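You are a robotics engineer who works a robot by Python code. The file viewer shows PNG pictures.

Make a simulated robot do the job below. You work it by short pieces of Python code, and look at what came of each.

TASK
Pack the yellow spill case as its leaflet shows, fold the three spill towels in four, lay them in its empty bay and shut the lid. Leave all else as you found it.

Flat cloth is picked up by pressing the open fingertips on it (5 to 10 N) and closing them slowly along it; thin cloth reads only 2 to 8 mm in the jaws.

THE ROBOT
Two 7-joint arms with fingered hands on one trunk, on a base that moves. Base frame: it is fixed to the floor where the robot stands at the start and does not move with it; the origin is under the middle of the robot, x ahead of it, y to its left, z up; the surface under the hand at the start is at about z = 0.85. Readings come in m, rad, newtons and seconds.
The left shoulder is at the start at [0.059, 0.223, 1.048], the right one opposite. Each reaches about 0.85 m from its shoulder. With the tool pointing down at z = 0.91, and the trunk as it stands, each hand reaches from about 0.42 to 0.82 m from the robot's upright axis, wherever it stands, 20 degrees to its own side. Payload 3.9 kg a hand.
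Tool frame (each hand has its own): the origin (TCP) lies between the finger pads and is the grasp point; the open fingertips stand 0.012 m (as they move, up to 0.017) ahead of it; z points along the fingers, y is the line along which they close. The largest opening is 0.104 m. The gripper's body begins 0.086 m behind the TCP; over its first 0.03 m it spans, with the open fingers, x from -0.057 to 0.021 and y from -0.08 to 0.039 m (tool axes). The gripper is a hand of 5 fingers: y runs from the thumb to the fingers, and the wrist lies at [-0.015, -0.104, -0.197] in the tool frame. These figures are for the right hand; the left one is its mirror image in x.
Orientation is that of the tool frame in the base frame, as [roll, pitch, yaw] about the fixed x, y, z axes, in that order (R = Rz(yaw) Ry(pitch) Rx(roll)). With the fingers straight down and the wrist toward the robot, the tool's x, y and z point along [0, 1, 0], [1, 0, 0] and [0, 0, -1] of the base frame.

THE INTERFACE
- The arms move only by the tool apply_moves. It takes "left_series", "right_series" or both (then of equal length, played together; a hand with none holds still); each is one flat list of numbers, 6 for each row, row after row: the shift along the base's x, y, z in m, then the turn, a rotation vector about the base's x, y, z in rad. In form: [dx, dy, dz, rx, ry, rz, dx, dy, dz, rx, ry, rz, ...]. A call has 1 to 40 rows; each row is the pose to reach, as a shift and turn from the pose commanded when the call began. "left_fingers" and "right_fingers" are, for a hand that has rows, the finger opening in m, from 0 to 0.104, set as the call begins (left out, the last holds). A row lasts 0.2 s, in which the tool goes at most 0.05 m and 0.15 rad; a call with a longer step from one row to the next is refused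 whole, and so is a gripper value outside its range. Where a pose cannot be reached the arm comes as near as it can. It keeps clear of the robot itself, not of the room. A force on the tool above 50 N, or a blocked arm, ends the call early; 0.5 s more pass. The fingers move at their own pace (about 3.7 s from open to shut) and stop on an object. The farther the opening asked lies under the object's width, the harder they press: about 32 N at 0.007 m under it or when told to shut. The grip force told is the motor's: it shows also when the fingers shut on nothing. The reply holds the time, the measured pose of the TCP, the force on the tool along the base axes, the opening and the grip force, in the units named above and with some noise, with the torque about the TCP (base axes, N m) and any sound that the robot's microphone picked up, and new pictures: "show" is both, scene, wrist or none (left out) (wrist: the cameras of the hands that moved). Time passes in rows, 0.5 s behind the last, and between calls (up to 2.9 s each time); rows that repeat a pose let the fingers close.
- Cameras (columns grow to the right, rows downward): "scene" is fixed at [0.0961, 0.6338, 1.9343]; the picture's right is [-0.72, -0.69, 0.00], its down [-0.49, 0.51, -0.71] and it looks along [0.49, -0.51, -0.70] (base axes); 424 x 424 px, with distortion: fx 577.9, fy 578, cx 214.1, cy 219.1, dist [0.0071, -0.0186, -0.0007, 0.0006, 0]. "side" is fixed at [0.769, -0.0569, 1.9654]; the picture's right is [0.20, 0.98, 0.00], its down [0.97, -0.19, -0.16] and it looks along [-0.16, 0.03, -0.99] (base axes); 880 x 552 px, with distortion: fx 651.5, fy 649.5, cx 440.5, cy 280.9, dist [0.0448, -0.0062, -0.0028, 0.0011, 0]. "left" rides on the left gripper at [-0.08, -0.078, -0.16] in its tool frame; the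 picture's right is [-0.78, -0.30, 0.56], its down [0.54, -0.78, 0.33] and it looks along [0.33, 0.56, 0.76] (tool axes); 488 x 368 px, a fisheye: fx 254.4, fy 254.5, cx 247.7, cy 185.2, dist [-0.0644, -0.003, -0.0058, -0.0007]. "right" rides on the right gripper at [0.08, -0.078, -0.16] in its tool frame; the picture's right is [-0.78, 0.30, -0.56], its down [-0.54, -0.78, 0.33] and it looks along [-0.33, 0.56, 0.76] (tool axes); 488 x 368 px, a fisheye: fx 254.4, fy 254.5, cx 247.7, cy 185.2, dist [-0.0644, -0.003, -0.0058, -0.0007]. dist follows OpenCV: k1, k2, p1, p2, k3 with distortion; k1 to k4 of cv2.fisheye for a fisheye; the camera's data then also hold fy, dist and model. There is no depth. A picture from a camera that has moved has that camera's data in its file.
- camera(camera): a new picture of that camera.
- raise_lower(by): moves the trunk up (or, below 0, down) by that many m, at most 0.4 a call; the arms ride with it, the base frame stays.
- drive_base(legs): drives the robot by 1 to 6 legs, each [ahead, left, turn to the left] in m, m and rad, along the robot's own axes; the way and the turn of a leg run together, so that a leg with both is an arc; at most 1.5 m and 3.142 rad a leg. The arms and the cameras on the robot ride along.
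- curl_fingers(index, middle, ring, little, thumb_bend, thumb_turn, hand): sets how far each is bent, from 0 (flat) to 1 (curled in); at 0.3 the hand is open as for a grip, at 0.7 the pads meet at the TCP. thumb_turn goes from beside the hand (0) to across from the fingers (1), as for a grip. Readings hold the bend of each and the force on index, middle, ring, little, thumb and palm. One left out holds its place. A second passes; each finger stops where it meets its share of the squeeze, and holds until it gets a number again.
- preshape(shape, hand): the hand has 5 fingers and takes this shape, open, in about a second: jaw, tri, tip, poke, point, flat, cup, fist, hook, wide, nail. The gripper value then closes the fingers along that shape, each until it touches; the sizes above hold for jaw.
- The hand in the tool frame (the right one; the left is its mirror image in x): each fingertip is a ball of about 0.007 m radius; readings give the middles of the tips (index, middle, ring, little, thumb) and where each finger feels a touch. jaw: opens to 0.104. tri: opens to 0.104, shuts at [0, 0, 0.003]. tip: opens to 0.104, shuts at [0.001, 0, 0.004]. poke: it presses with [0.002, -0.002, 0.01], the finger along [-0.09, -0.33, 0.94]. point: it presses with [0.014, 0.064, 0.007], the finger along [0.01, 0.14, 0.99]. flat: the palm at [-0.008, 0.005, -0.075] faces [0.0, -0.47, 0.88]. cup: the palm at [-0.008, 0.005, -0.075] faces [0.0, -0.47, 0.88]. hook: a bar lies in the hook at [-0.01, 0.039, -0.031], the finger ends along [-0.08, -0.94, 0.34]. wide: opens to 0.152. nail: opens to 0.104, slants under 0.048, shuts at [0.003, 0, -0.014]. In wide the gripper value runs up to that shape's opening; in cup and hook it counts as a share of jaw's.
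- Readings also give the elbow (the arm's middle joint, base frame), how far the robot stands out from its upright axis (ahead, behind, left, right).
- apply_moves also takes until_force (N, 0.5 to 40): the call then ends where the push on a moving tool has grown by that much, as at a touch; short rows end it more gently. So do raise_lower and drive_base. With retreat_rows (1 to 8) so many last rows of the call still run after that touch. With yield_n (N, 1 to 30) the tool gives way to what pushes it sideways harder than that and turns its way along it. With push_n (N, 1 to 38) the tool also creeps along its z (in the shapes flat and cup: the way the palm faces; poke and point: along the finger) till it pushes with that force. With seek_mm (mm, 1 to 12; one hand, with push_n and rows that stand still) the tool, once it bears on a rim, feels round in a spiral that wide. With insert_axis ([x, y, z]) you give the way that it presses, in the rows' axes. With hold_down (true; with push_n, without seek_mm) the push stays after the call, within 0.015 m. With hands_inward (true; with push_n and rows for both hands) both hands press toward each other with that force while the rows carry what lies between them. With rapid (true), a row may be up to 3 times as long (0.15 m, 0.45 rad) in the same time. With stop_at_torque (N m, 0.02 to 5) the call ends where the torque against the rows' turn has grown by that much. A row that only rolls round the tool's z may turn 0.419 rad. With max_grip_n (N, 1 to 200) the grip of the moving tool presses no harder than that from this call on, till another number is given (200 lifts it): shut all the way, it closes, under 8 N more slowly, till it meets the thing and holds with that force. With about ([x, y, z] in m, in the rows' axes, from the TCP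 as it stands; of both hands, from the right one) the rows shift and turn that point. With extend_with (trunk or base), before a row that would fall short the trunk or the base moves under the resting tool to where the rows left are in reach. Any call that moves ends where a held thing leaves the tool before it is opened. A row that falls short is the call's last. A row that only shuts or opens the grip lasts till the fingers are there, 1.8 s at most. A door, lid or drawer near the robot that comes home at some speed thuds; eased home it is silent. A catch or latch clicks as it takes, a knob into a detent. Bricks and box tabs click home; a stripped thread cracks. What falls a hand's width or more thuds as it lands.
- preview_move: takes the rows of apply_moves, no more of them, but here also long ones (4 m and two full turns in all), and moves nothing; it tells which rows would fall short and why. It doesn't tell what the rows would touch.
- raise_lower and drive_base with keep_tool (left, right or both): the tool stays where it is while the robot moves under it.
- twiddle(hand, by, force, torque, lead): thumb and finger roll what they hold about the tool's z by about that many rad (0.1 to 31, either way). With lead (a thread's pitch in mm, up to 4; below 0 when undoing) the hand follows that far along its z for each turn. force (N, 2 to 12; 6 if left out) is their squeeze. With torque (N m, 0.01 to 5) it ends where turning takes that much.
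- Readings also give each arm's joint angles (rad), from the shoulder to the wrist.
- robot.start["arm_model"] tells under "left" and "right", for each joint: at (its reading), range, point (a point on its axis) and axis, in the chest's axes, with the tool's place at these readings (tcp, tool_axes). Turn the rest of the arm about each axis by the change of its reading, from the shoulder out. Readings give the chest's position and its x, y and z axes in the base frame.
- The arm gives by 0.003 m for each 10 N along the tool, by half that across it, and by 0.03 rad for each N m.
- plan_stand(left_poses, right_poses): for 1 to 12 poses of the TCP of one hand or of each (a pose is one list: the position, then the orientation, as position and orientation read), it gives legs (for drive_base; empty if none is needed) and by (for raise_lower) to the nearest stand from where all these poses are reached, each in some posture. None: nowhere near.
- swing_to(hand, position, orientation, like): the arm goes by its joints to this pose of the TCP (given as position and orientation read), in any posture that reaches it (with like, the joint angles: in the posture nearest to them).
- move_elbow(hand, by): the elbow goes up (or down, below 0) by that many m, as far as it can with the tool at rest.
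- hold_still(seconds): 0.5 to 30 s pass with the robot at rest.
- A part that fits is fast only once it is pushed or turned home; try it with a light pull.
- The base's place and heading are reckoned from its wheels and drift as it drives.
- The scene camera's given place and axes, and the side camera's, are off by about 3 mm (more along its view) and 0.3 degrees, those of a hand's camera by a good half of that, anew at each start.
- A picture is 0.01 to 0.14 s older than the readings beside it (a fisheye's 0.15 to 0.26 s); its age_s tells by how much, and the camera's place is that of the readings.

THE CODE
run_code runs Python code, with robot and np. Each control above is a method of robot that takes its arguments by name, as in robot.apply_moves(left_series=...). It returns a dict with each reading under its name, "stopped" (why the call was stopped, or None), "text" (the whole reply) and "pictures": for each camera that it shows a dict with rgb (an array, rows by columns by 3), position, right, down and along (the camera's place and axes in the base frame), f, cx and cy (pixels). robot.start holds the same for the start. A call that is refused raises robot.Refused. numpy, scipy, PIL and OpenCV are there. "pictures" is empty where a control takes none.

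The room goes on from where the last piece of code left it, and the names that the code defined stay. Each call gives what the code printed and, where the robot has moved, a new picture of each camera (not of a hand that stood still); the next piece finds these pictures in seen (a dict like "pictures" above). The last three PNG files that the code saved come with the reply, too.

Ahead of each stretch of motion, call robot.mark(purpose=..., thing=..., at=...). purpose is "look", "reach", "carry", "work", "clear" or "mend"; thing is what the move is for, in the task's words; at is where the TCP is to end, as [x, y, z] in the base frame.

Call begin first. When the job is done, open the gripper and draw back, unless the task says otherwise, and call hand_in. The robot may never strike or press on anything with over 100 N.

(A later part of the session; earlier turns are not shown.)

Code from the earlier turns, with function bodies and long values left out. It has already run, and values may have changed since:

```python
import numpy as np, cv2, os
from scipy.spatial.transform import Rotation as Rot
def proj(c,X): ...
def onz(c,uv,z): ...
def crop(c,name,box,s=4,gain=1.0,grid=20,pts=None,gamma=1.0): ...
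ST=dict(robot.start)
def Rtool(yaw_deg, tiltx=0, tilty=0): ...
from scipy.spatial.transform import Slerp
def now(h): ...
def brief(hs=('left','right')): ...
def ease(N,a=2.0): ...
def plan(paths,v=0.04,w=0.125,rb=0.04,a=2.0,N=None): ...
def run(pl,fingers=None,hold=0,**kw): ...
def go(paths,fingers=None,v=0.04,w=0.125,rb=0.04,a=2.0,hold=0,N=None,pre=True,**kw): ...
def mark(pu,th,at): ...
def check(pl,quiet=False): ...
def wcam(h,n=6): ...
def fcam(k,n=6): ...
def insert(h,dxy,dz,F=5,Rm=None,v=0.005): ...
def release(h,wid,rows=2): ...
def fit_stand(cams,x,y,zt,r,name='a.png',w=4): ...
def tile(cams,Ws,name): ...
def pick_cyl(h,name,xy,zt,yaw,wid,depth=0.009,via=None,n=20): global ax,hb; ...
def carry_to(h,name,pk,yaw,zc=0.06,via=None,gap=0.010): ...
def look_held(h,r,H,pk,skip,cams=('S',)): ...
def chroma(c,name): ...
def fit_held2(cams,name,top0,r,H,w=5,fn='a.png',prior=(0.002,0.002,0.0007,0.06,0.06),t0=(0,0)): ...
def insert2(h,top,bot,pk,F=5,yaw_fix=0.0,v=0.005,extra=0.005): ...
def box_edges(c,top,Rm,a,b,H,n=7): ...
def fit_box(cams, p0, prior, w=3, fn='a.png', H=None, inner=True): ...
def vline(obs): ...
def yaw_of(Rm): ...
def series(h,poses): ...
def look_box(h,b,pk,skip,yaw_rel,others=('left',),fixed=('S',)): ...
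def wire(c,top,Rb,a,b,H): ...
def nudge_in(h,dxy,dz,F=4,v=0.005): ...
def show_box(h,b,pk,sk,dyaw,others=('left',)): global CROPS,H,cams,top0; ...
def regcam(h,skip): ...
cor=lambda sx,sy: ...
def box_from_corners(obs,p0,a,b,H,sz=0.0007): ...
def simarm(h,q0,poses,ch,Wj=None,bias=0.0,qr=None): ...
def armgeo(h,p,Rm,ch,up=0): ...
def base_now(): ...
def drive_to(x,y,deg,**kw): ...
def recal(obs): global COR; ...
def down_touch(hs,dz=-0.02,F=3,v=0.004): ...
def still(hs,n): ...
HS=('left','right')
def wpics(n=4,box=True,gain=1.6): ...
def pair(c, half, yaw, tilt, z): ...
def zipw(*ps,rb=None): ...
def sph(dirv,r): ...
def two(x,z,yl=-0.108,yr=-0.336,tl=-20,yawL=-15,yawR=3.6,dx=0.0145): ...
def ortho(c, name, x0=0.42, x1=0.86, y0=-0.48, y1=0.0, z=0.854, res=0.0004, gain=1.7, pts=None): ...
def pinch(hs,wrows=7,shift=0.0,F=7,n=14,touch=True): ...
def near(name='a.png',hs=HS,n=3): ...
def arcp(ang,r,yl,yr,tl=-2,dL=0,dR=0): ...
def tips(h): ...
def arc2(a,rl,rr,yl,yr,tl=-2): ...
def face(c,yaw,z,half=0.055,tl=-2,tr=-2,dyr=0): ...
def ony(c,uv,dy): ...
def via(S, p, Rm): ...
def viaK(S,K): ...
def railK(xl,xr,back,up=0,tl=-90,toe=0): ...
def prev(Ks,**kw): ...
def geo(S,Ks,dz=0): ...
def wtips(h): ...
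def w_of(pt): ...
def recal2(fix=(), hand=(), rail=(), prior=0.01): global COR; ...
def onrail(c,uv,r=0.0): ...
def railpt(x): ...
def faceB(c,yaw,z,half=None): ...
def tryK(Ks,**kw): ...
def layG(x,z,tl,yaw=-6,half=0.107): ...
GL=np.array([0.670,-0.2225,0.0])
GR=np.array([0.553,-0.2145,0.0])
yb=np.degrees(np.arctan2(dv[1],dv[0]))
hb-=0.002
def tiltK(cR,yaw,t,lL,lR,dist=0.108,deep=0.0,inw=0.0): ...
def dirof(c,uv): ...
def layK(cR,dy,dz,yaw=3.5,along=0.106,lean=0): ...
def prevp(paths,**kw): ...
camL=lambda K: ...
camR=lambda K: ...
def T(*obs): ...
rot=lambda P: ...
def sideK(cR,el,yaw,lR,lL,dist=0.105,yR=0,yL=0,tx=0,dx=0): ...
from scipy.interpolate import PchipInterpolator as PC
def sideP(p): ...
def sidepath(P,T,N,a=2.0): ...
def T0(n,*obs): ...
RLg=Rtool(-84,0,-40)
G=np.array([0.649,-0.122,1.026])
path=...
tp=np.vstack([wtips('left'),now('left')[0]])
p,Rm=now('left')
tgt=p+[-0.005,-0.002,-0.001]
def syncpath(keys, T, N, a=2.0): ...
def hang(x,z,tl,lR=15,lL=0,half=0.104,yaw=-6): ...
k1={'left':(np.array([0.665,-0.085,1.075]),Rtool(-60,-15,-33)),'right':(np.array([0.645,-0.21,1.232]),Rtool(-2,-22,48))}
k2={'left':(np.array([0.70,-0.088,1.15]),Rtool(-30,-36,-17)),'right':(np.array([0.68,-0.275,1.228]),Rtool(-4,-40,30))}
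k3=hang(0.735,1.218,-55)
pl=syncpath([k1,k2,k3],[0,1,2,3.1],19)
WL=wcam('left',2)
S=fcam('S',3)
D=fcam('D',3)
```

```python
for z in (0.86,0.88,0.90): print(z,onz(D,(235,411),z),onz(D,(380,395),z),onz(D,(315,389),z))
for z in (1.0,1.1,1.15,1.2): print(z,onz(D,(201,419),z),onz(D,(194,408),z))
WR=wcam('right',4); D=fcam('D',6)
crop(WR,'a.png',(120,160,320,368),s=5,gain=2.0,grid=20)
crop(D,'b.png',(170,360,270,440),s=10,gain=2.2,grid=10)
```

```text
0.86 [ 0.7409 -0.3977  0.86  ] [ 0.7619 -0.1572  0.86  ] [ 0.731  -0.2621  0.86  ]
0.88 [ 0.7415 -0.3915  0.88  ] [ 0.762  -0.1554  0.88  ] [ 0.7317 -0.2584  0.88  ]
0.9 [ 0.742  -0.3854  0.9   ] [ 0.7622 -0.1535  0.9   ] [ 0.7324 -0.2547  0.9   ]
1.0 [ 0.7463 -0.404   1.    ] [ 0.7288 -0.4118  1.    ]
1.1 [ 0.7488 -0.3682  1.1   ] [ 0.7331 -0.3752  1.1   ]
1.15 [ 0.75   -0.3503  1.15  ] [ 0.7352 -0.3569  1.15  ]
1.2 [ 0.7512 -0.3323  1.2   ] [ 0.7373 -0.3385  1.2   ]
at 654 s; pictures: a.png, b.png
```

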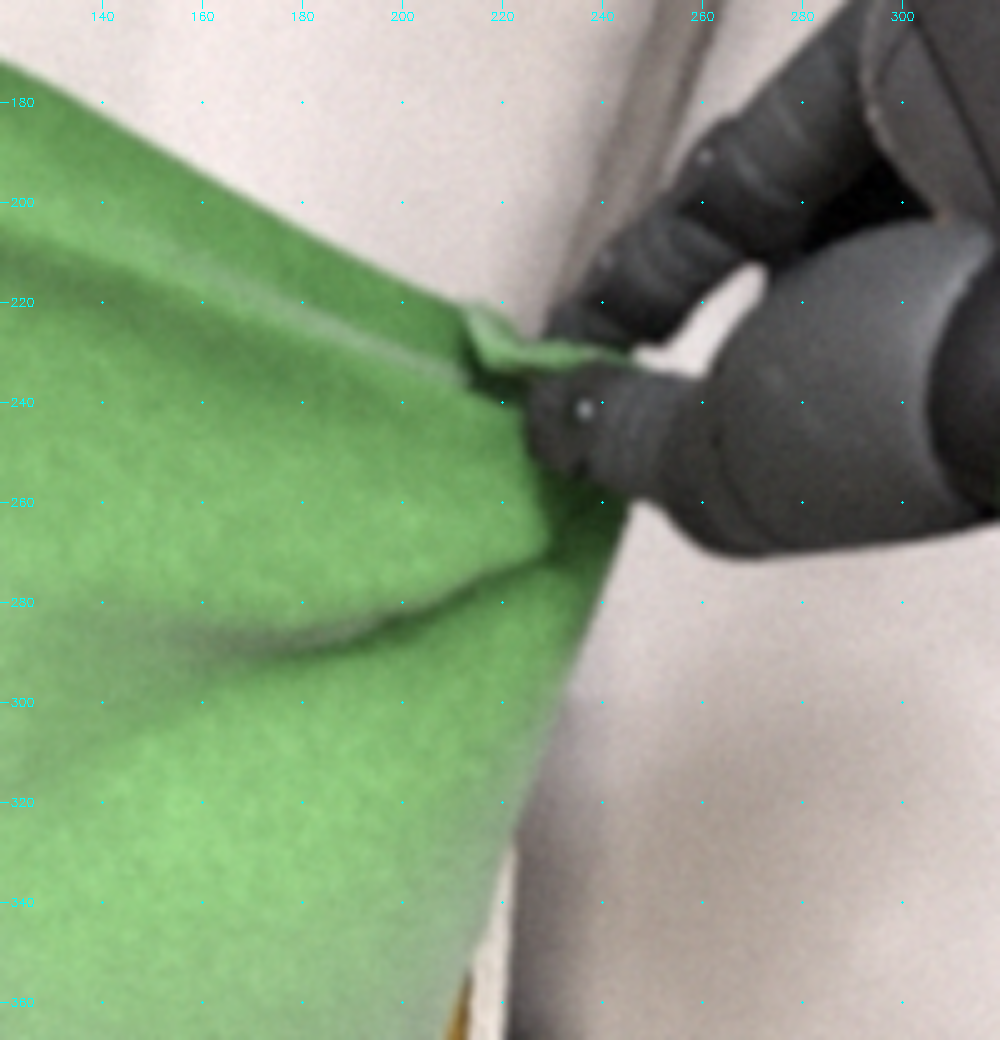

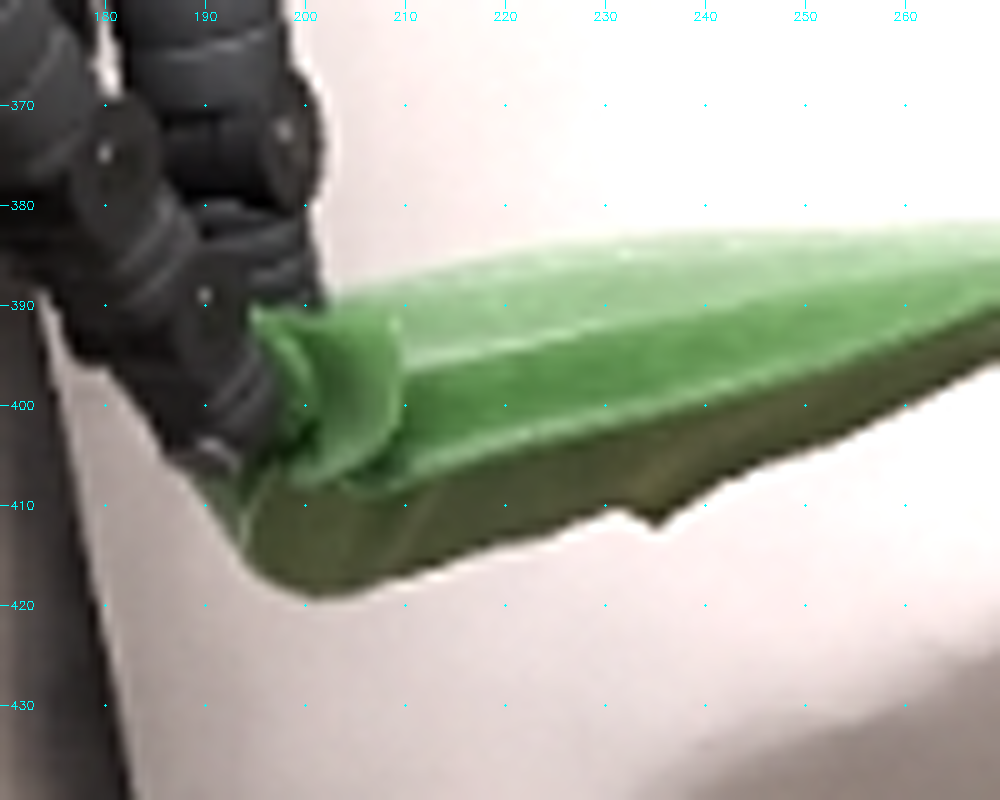

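```python
import inspect
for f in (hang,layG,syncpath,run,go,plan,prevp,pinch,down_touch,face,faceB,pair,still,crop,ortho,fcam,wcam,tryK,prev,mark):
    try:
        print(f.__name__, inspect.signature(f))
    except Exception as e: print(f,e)
print(brief(HS))
for k,v in hang(0.735,1.218,-55).items(): print(k,np.round(v[0],4))
for k,v in hang(0.735,1.218,-55,half=0.0995).items(): print(k,np.round(v[0],4))
for k,v in layG(0.72,0.875,-30,-4.4,0.10).items(): print(k,np.round(v[0],4))
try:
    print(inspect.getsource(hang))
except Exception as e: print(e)
import dis
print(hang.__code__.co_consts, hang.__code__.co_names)
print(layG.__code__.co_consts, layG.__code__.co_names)
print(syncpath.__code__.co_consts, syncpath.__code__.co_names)
```

```text
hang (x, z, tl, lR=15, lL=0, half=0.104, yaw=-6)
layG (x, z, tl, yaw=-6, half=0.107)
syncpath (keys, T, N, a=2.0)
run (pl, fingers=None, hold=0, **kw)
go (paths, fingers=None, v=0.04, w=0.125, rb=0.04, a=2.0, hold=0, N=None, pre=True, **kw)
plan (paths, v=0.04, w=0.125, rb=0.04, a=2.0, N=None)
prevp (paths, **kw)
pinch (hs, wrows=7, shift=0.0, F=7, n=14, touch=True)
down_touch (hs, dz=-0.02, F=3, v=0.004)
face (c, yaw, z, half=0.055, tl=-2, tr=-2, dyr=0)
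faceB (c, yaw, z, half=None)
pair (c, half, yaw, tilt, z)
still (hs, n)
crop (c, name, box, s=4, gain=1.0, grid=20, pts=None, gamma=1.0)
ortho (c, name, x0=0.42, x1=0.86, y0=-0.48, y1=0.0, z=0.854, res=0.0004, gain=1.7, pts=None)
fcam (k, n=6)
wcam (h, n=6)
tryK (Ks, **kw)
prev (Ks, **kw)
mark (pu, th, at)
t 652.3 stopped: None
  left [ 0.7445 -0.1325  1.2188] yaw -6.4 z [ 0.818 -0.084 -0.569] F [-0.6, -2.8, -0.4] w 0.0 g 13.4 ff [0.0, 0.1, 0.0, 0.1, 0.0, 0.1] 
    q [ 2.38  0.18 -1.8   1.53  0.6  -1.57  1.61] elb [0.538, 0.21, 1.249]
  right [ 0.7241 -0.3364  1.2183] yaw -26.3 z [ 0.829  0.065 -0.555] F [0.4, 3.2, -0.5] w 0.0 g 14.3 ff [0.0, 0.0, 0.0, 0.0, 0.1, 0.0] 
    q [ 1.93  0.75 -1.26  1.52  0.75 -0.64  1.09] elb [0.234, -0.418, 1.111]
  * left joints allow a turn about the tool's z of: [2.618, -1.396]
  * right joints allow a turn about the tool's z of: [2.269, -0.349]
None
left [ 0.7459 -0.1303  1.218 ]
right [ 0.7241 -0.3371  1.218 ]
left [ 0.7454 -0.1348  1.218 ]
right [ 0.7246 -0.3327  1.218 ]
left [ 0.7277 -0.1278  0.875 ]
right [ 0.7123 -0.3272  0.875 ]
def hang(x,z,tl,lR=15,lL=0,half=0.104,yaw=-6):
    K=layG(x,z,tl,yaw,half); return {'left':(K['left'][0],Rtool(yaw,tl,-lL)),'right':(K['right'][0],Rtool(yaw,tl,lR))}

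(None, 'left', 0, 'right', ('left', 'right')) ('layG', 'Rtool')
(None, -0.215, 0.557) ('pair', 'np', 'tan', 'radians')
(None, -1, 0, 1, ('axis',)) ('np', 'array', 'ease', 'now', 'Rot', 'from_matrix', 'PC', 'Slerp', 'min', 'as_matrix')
at 654 s; pictures: none, as the robot has not moved
```

```python
cD=fcam('D',3); cS=fcam('S',3)
from PIL import Image
Image.fromarray(np.clip(cD['rgb'],0,255).astype('uint8')).resize((1320,828)).save('d.png')
Image.fromarray(np.clip(cS['rgb'],0,255).astype('uint8')).resize((1060,1060)).save('s.png')
print(hb,yb)
```

```text
0.05542691006836437 -4.437679241381618
at 654 s; pictures: d.png, s.png
```

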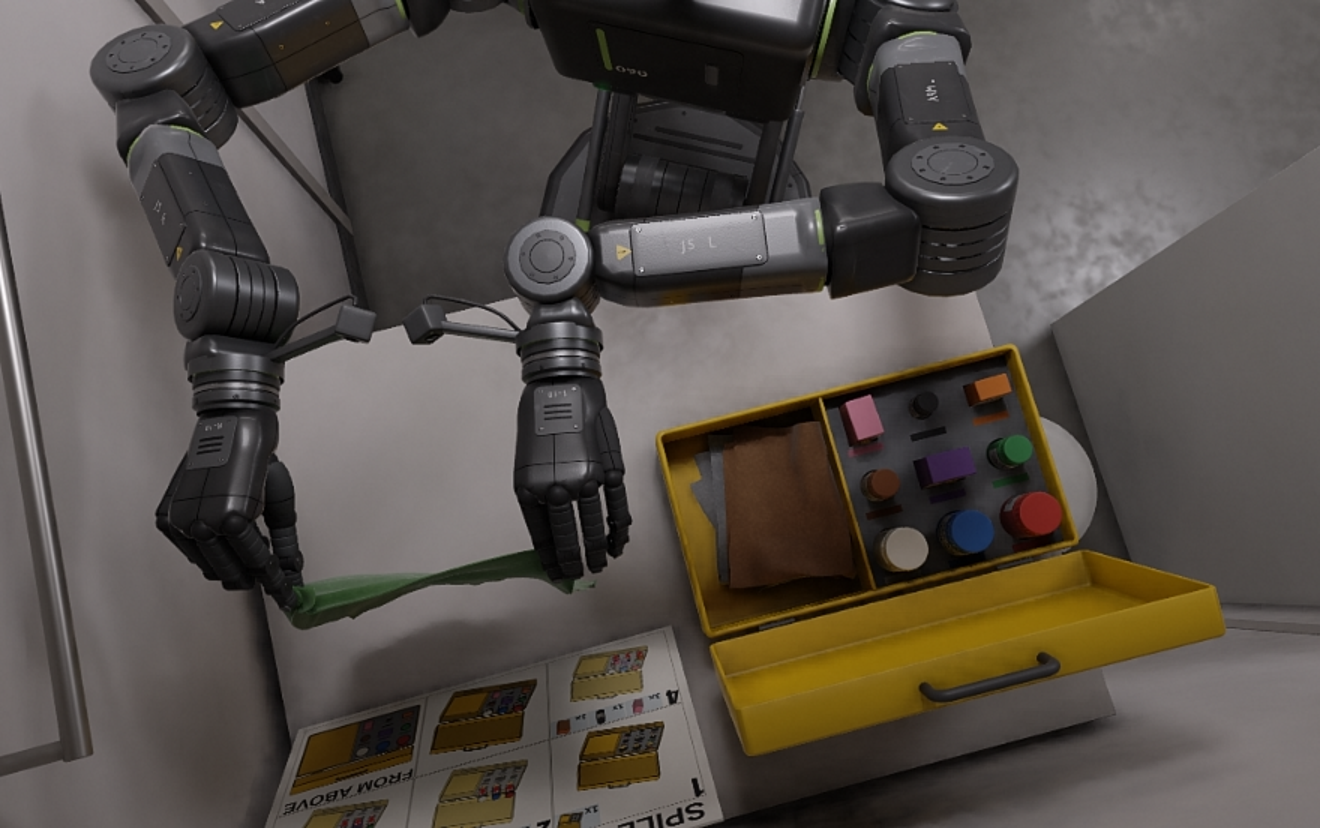

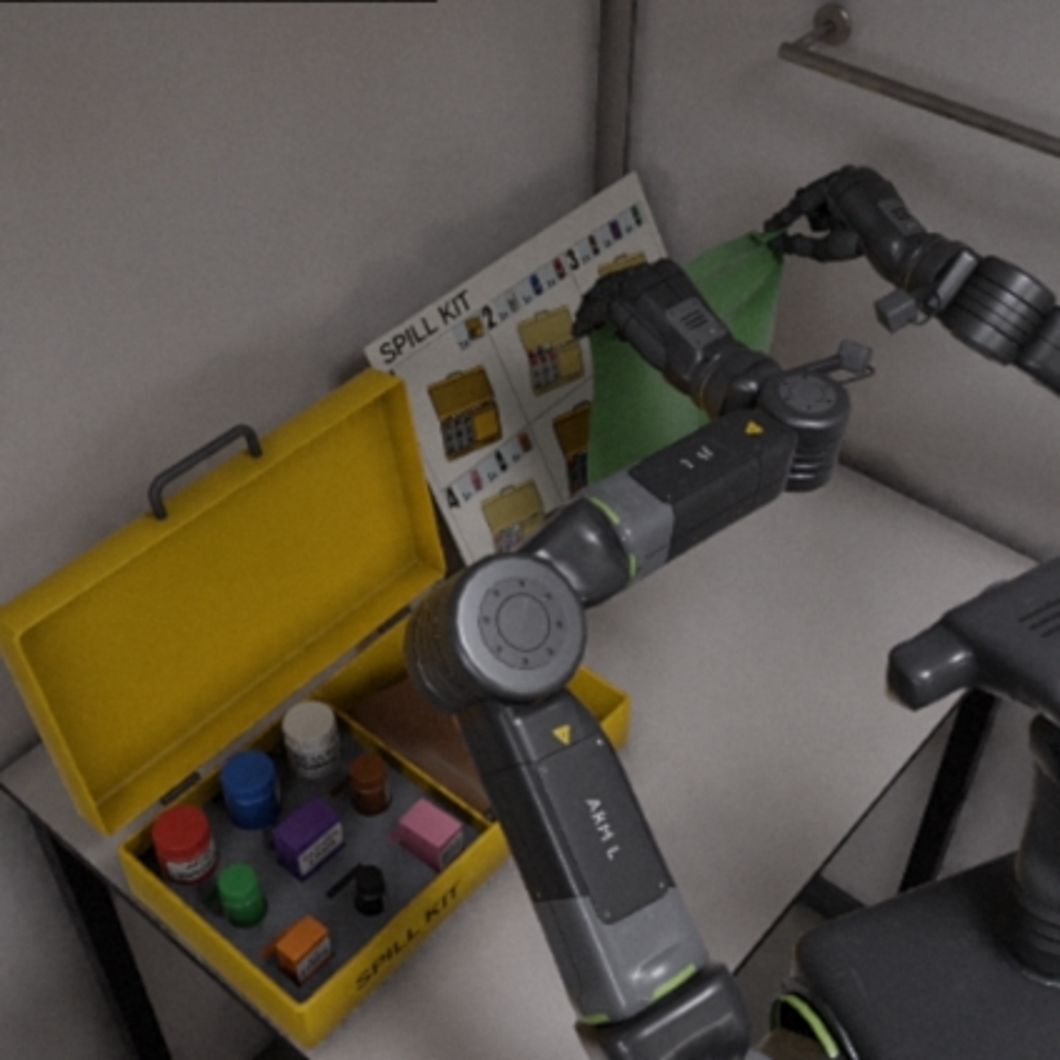

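```python
cL=wcam('left',2); cR=wcam('right',2)
crop(cL,'l.png',(0,0,488,368),s=3,gain=1.3,grid=40)
crop(cR,'r.png',(0,0,488,368),s=3,gain=1.3,grid=40)
```

```text
at 654 s; pictures: l.png, r.png
```

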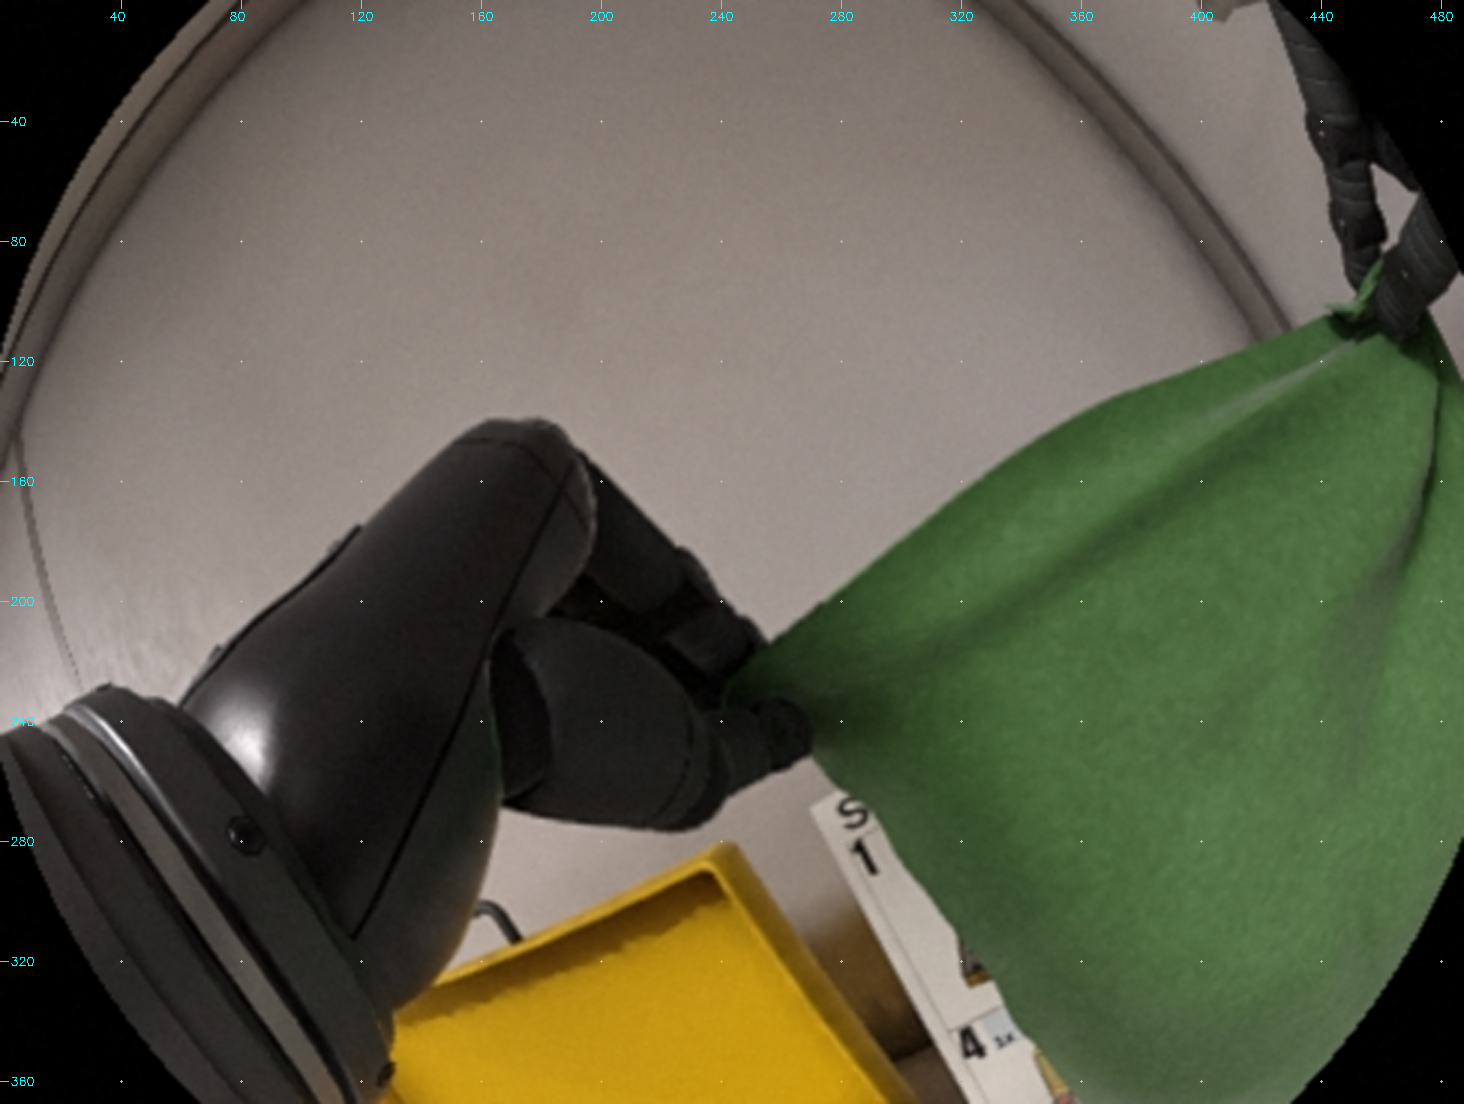

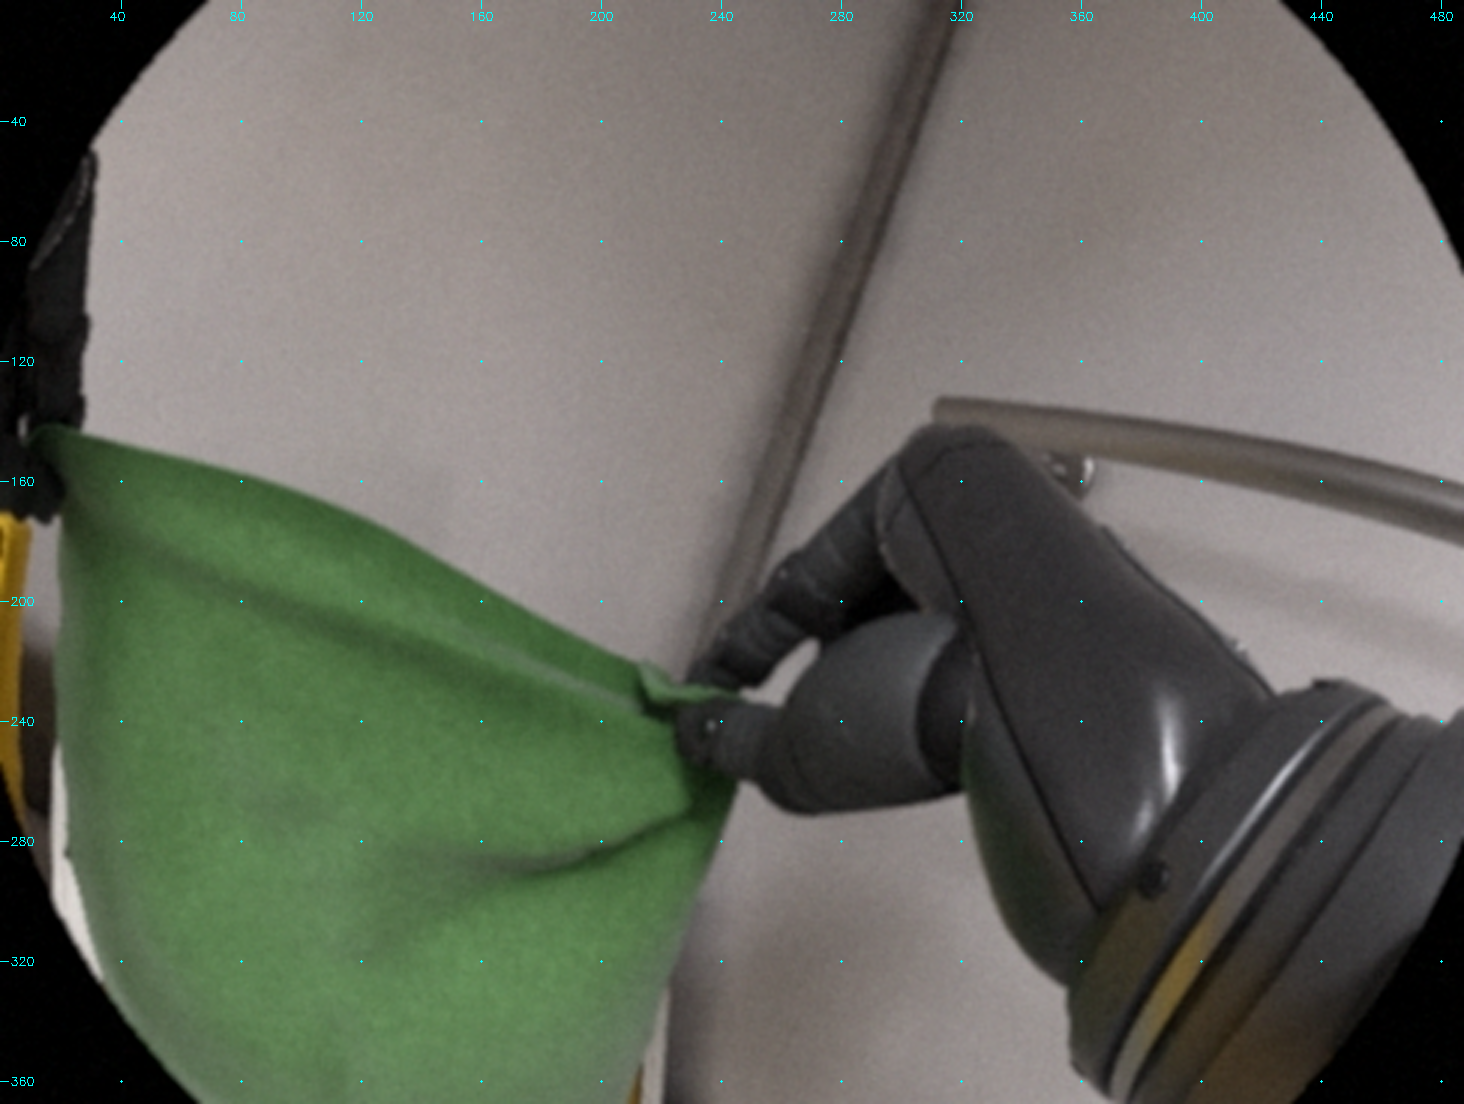

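```python
def hang2(x,z,tl,dy=0.0,half=0.0995,lR=15,lL=0,yaw=-6):
    K=hang(x,z,tl,lR,lL,half,yaw)
    return {h:(K[h][0]+np.array([0,dy,0]),K[h][1]) for h in K}
keys=[hang2(0.733,1.212,-55,0.018),hang2(0.715,1.187,-53,0.028),hang2(0.63,1.11,-42,0.028),hang2(0.54,1.028,-28,0.028,lR=12)]
pl=syncpath(keys,[0,5,9,16,23],25)
check(pl)
for h in pl: print(h,np.round(pl[h][-1][0],3))
keys2=keys+[hang2(0.62,0.965,-20,0.01,lR=8),hang2(0.70,0.885,-15,0.0,lR=5),hang2(0.705,0.872,-15,0.0,lR=5)]
pl2=syncpath(keys2,[0,3,6,12,18,25,32,34],36); check(pl2)
print(geo(tuple(base_now()),keys2))
```

```text
preview 25 rows: ['every row is in reach']
left [ 0.55  -0.086  1.028]
right [ 0.53  -0.284  1.028]
preview 36 rows: ['every row is in reach']
 l d=0.551 E=[0.49 0.21 1.15] bend=77 | r d=0.405 E=[ 0.24 -0.44  1.15] bend=34 |
 l d=0.526 E=[0.5  0.22 1.14] bend=82 | r d=0.379 E=[ 0.22 -0.44  1.14] bend=36 |
 l d=0.468 E=[0.5  0.23 1.12] bend=100 | r d=0.309 E=[ 0.14 -0.44  1.13] bend=37 |
 l d=0.423 E=[0.5  0.22 1.1 ] bend=113 | r d=0.253 E=[ 0.06 -0.42  1.11] bend=39 |
 l d=0.488 E=[0.51 0.22 1.08] bend=95 | r d=0.326 E=[ 0.17 -0.45  1.08] bend=44 |
 l d=0.556 E=[0.5  0.2  1.05] bend=76 | r d=0.404 E=[ 0.25 -0.45  1.05] bend=43 |
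 l d=0.560 E=[0.5  0.19 1.04] bend=75 | r d=0.409 E=[ 0.26 -0.45  1.04] bend=42 |
None
at 654 s; pictures: scene, side
```

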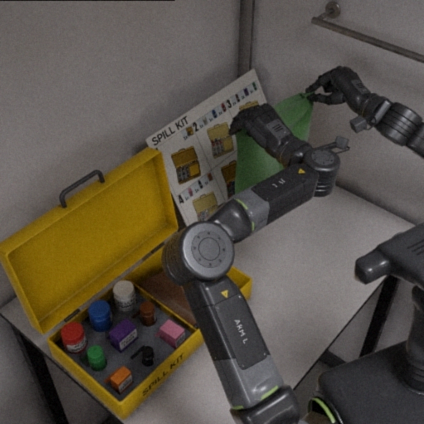

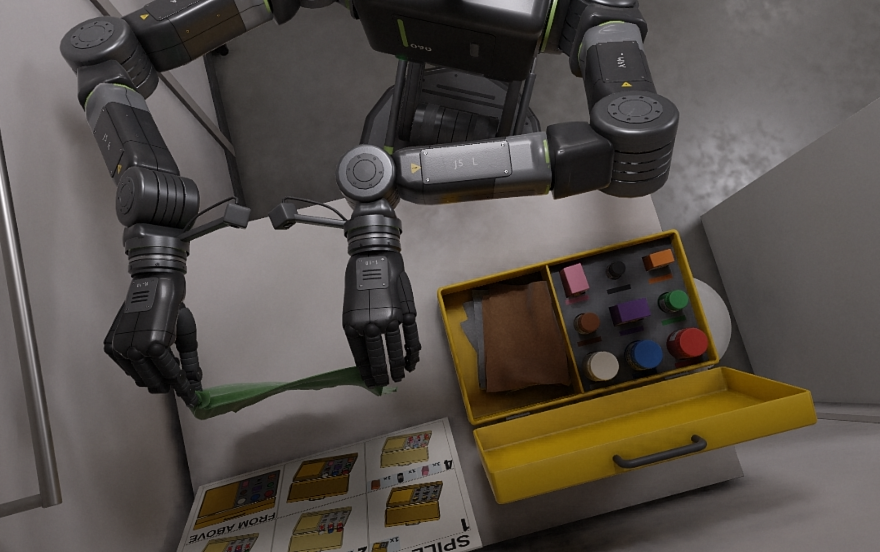

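```python
keys=[hang2(0.733,1.212,-55,0.018),hang2(0.715,1.187,-53,0.028),hang2(0.63,1.11,-40,0.028),hang2(0.54,1.028,-22,0.028,lR=13)]
pl=syncpath(keys,[0,5,9,16,23],25)
if check(pl):
    mark('work','green spill towel: lay its first half on the table',pl['left'][-1][0])
    run(pl); brief(HS)
    cD=fcam('D',3); cS=fcam('S',2)
    ortho(cD,'o.png',0.42,0.86,-0.48,0.0,z=0.854)
    crop(cS,'s.png',(180,100,424,300),s=5,gain=1.5)
```

```text
preview 25 rows: ['every row is in reach']
t 660.1 stopped: None
  left [ 0.5516 -0.0846  1.0271] yaw -5.8 z [ 0.371 -0.045 -0.928] F [-0.3, -0.8, -0.1] w 0.0 g 14.2 ff [0.0, 0.1, 0.0, 0.0, 0.0, 0.1] 
    q [ 2.43  0.15 -1.76  2.05  1.29 -1.75  2.12] elb [0.525, 0.203, 1.263]
  right [ 0.53   -0.284   1.0275] yaw -11.3 z [ 0.393  0.168 -0.904] F [0.3, 0.2, -0.6] w 0.0 g 13.8 ff [0.1, 0.0, 0.1, 0.0, 0.0, 0.1] 
    q [ 1.87  1.2  -1.33  2.17  1.23 -0.97  0.94] elb [0.096, -0.452, 1.079]
  * left joints allow a turn about the tool's z of: [4.712, -1.396]
  * right joints allow a turn about the tool's z of: [2.269, -3.491]
at 660 s; pictures: scene, right, left, side, o.png, s.png
```

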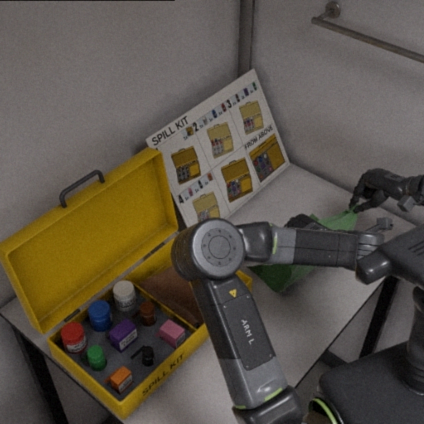

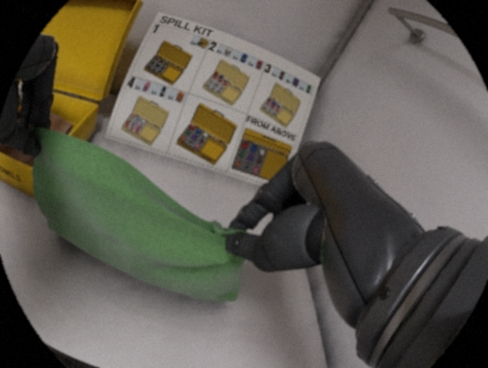

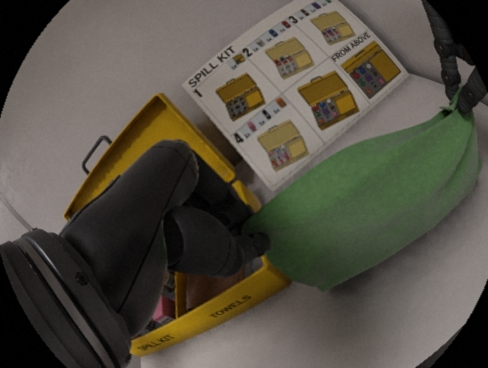

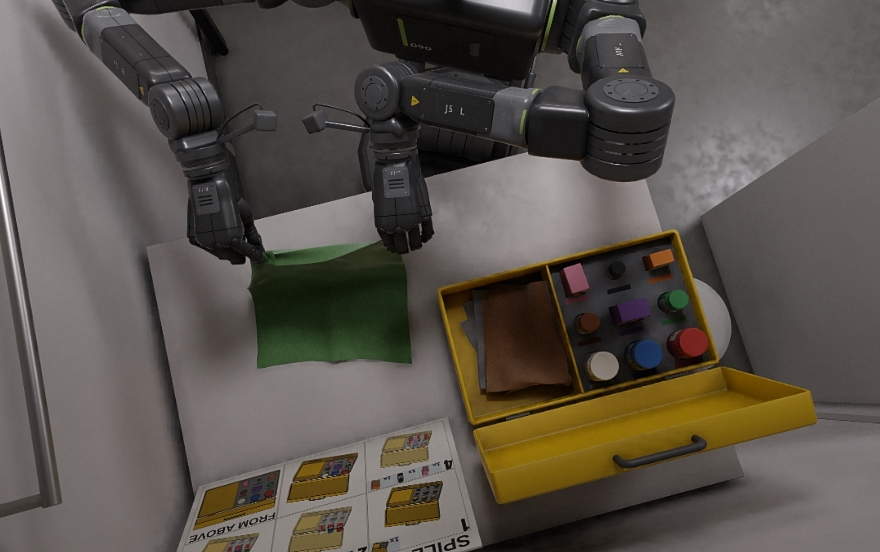

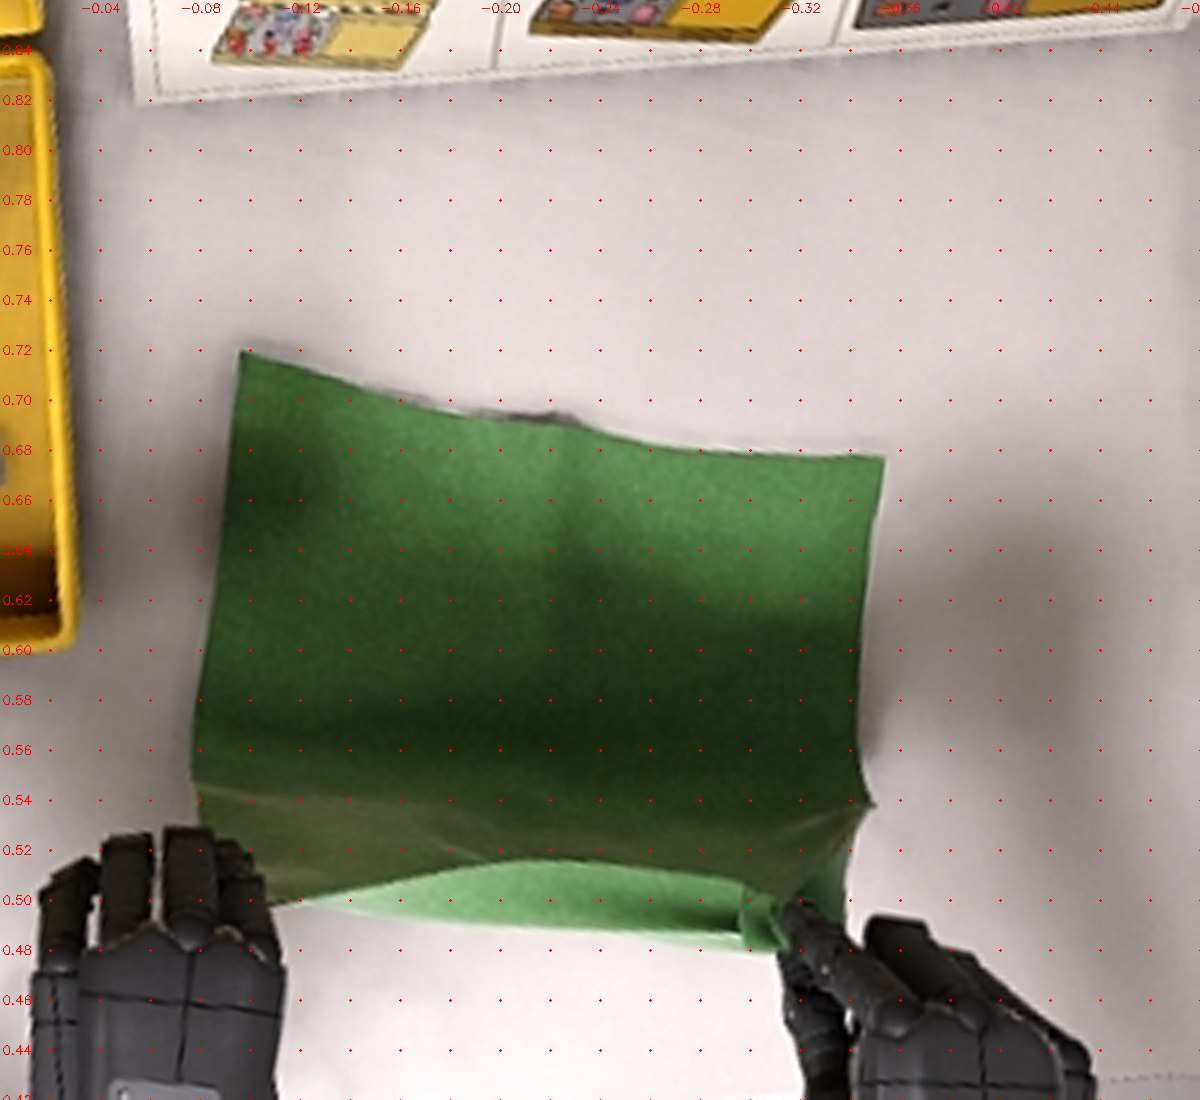

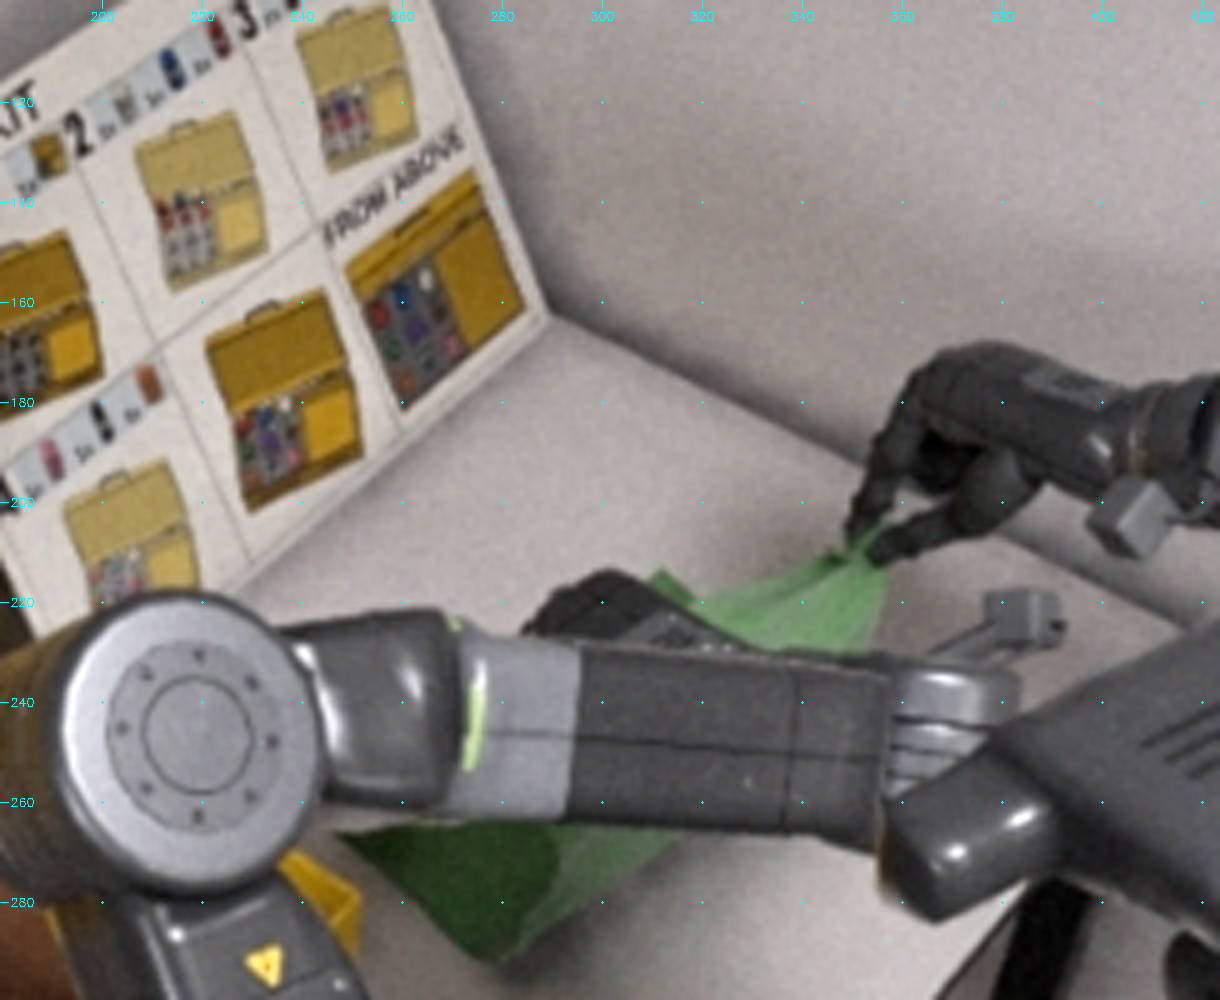

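```python
BLc=np.array([0.719,-0.097]); BRc=np.array([0.677,-0.354])
def foldK(s,z,tl,lR=13,yaw=-8,half=0.0995,dy=0):
    # s: distance of the left TCP behind its end place
    d=np.array([np.cos(np.radians(-6.5)),np.sin(np.radians(-6.5))])
    pl_=np.array([0.705,-0.115+dy])-s*d
    u=np.array([-np.sin(np.radians(yaw)),np.cos(np.radians(yaw))])
    pr=pl_-2*half*u
    return {'left':(np.r_[pl_,z],Rtool(yaw,tl,0)),'right':(np.r_[pr,z],Rtool(yaw,tl,lR))}
for tlE in (-10,0,8):
    keys=[foldK(0.115,0.998,-16,yaw=-7,dy=0.004),foldK(0.05,0.938,(-16+tlE)/2,yaw=-8),foldK(0.006,0.888,tlE,yaw=-9.5,lR=10),foldK(0.0,0.873,tlE,yaw=-9.5,lR=10)]
    pl=syncpath(keys,[0,4,10,15,17],19); print(tlE,[np.round(keys[-1][h][0],3) for h in HS]); check(pl)
```

```text
-10 [array([ 0.705, -0.115,  0.873]), array([ 0.672, -0.311,  0.873])]
preview 19 rows: ['every row is in reach']
0 [array([ 0.705, -0.115,  0.873]), array([ 0.672, -0.311,  0.873])]
preview 19 rows: ['every row is in reach']
8 [array([ 0.705, -0.115,  0.873]), array([ 0.672, -0.311,  0.873])]
preview 19 rows: ['every row is in reach']
at 660 s; pictures: scene, side
```

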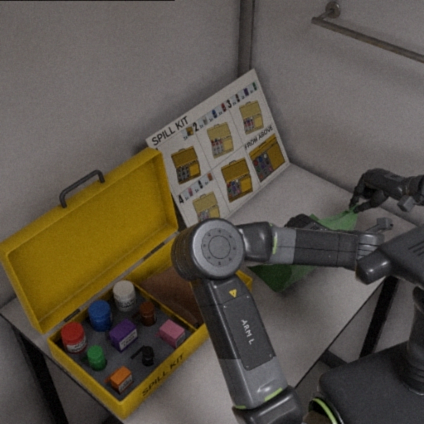

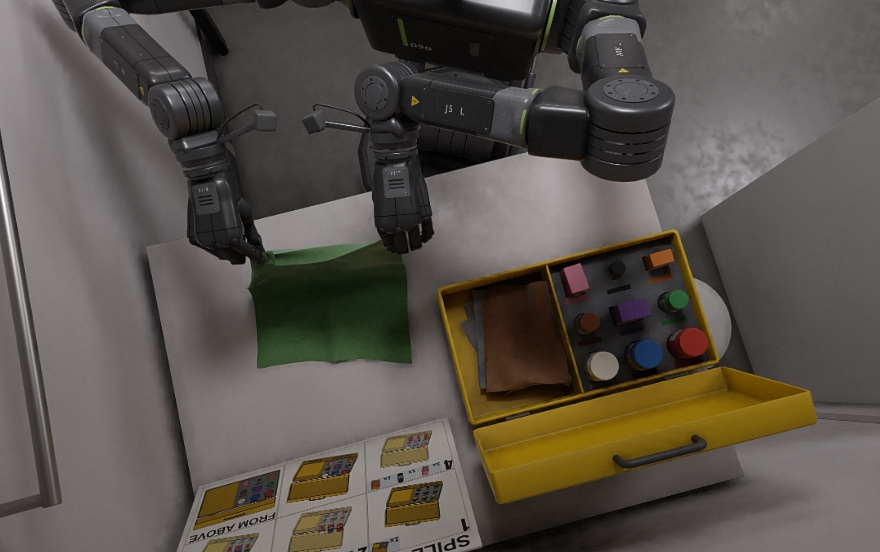

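```python
tlE=8
keys=[foldK(0.115,0.998,-15,yaw=-7,dy=0.004),foldK(0.05,0.938,-3,yaw=-8.5),foldK(0.007,0.889,tlE,yaw=-10.3,lR=10),foldK(0.002,0.875,tlE,yaw=-10.5,lR=10)]
pl=syncpath(keys,[0,4,10,15,17],20)
if check(pl):
    mark('work','green spill towel: first fold, edge onto edge',pl['left'][-1][0])
    run(pl); brief(HS)
    cD=fcam('D',3); cR=wcam('right',2); cL=wcam('left',2)
    ortho(cD,'o.png',0.46,0.80,-0.42,-0.04,z=0.858,res=0.0003)
    crop(cR,'r.png',(60,120,360,368),s=4,gain=1.4)
    crop(cL,'l.png',(160,120,488,368),s=4,gain=1.4)
```

```text
preview 20 rows: ['every row is in reach']
t 664.8 stopped: None
  left [ 0.7032 -0.1143  0.875 ] yaw -10.5 z [-0.143  0.031 -0.989] F [-0.7, -1.2, 0.2] w 0.0 g 13.8 ff [0.0, 0.0, 0.0, 0.0, 0.1, 0.1] 
    q [ 1.99  0.26 -1.85  1.42  1.35 -1.31  1.44] elb [0.594, 0.211, 1.132]
  right [ 0.6677 -0.3097  0.8752] yaw -8.7 z [-0.099  0.193 -0.976] F [0.5, -0.2, -0.3] w 0.0 g 14.3 ff [0.0, 0.0, 0.0, 0.1, 0.1, 0.0] 
    q [ 1.75  0.63 -1.51  1.3   1.49 -1.1   0.49] elb [0.276, -0.4, 1.061]
  * left joints allow a turn about the tool's z of: [2.094, -1.222]
  * right joints allow a turn about the tool's z of: [1.745, -1.047]
at 665 s; pictures: scene, right, left, side, o.png, r.png, l.png
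```

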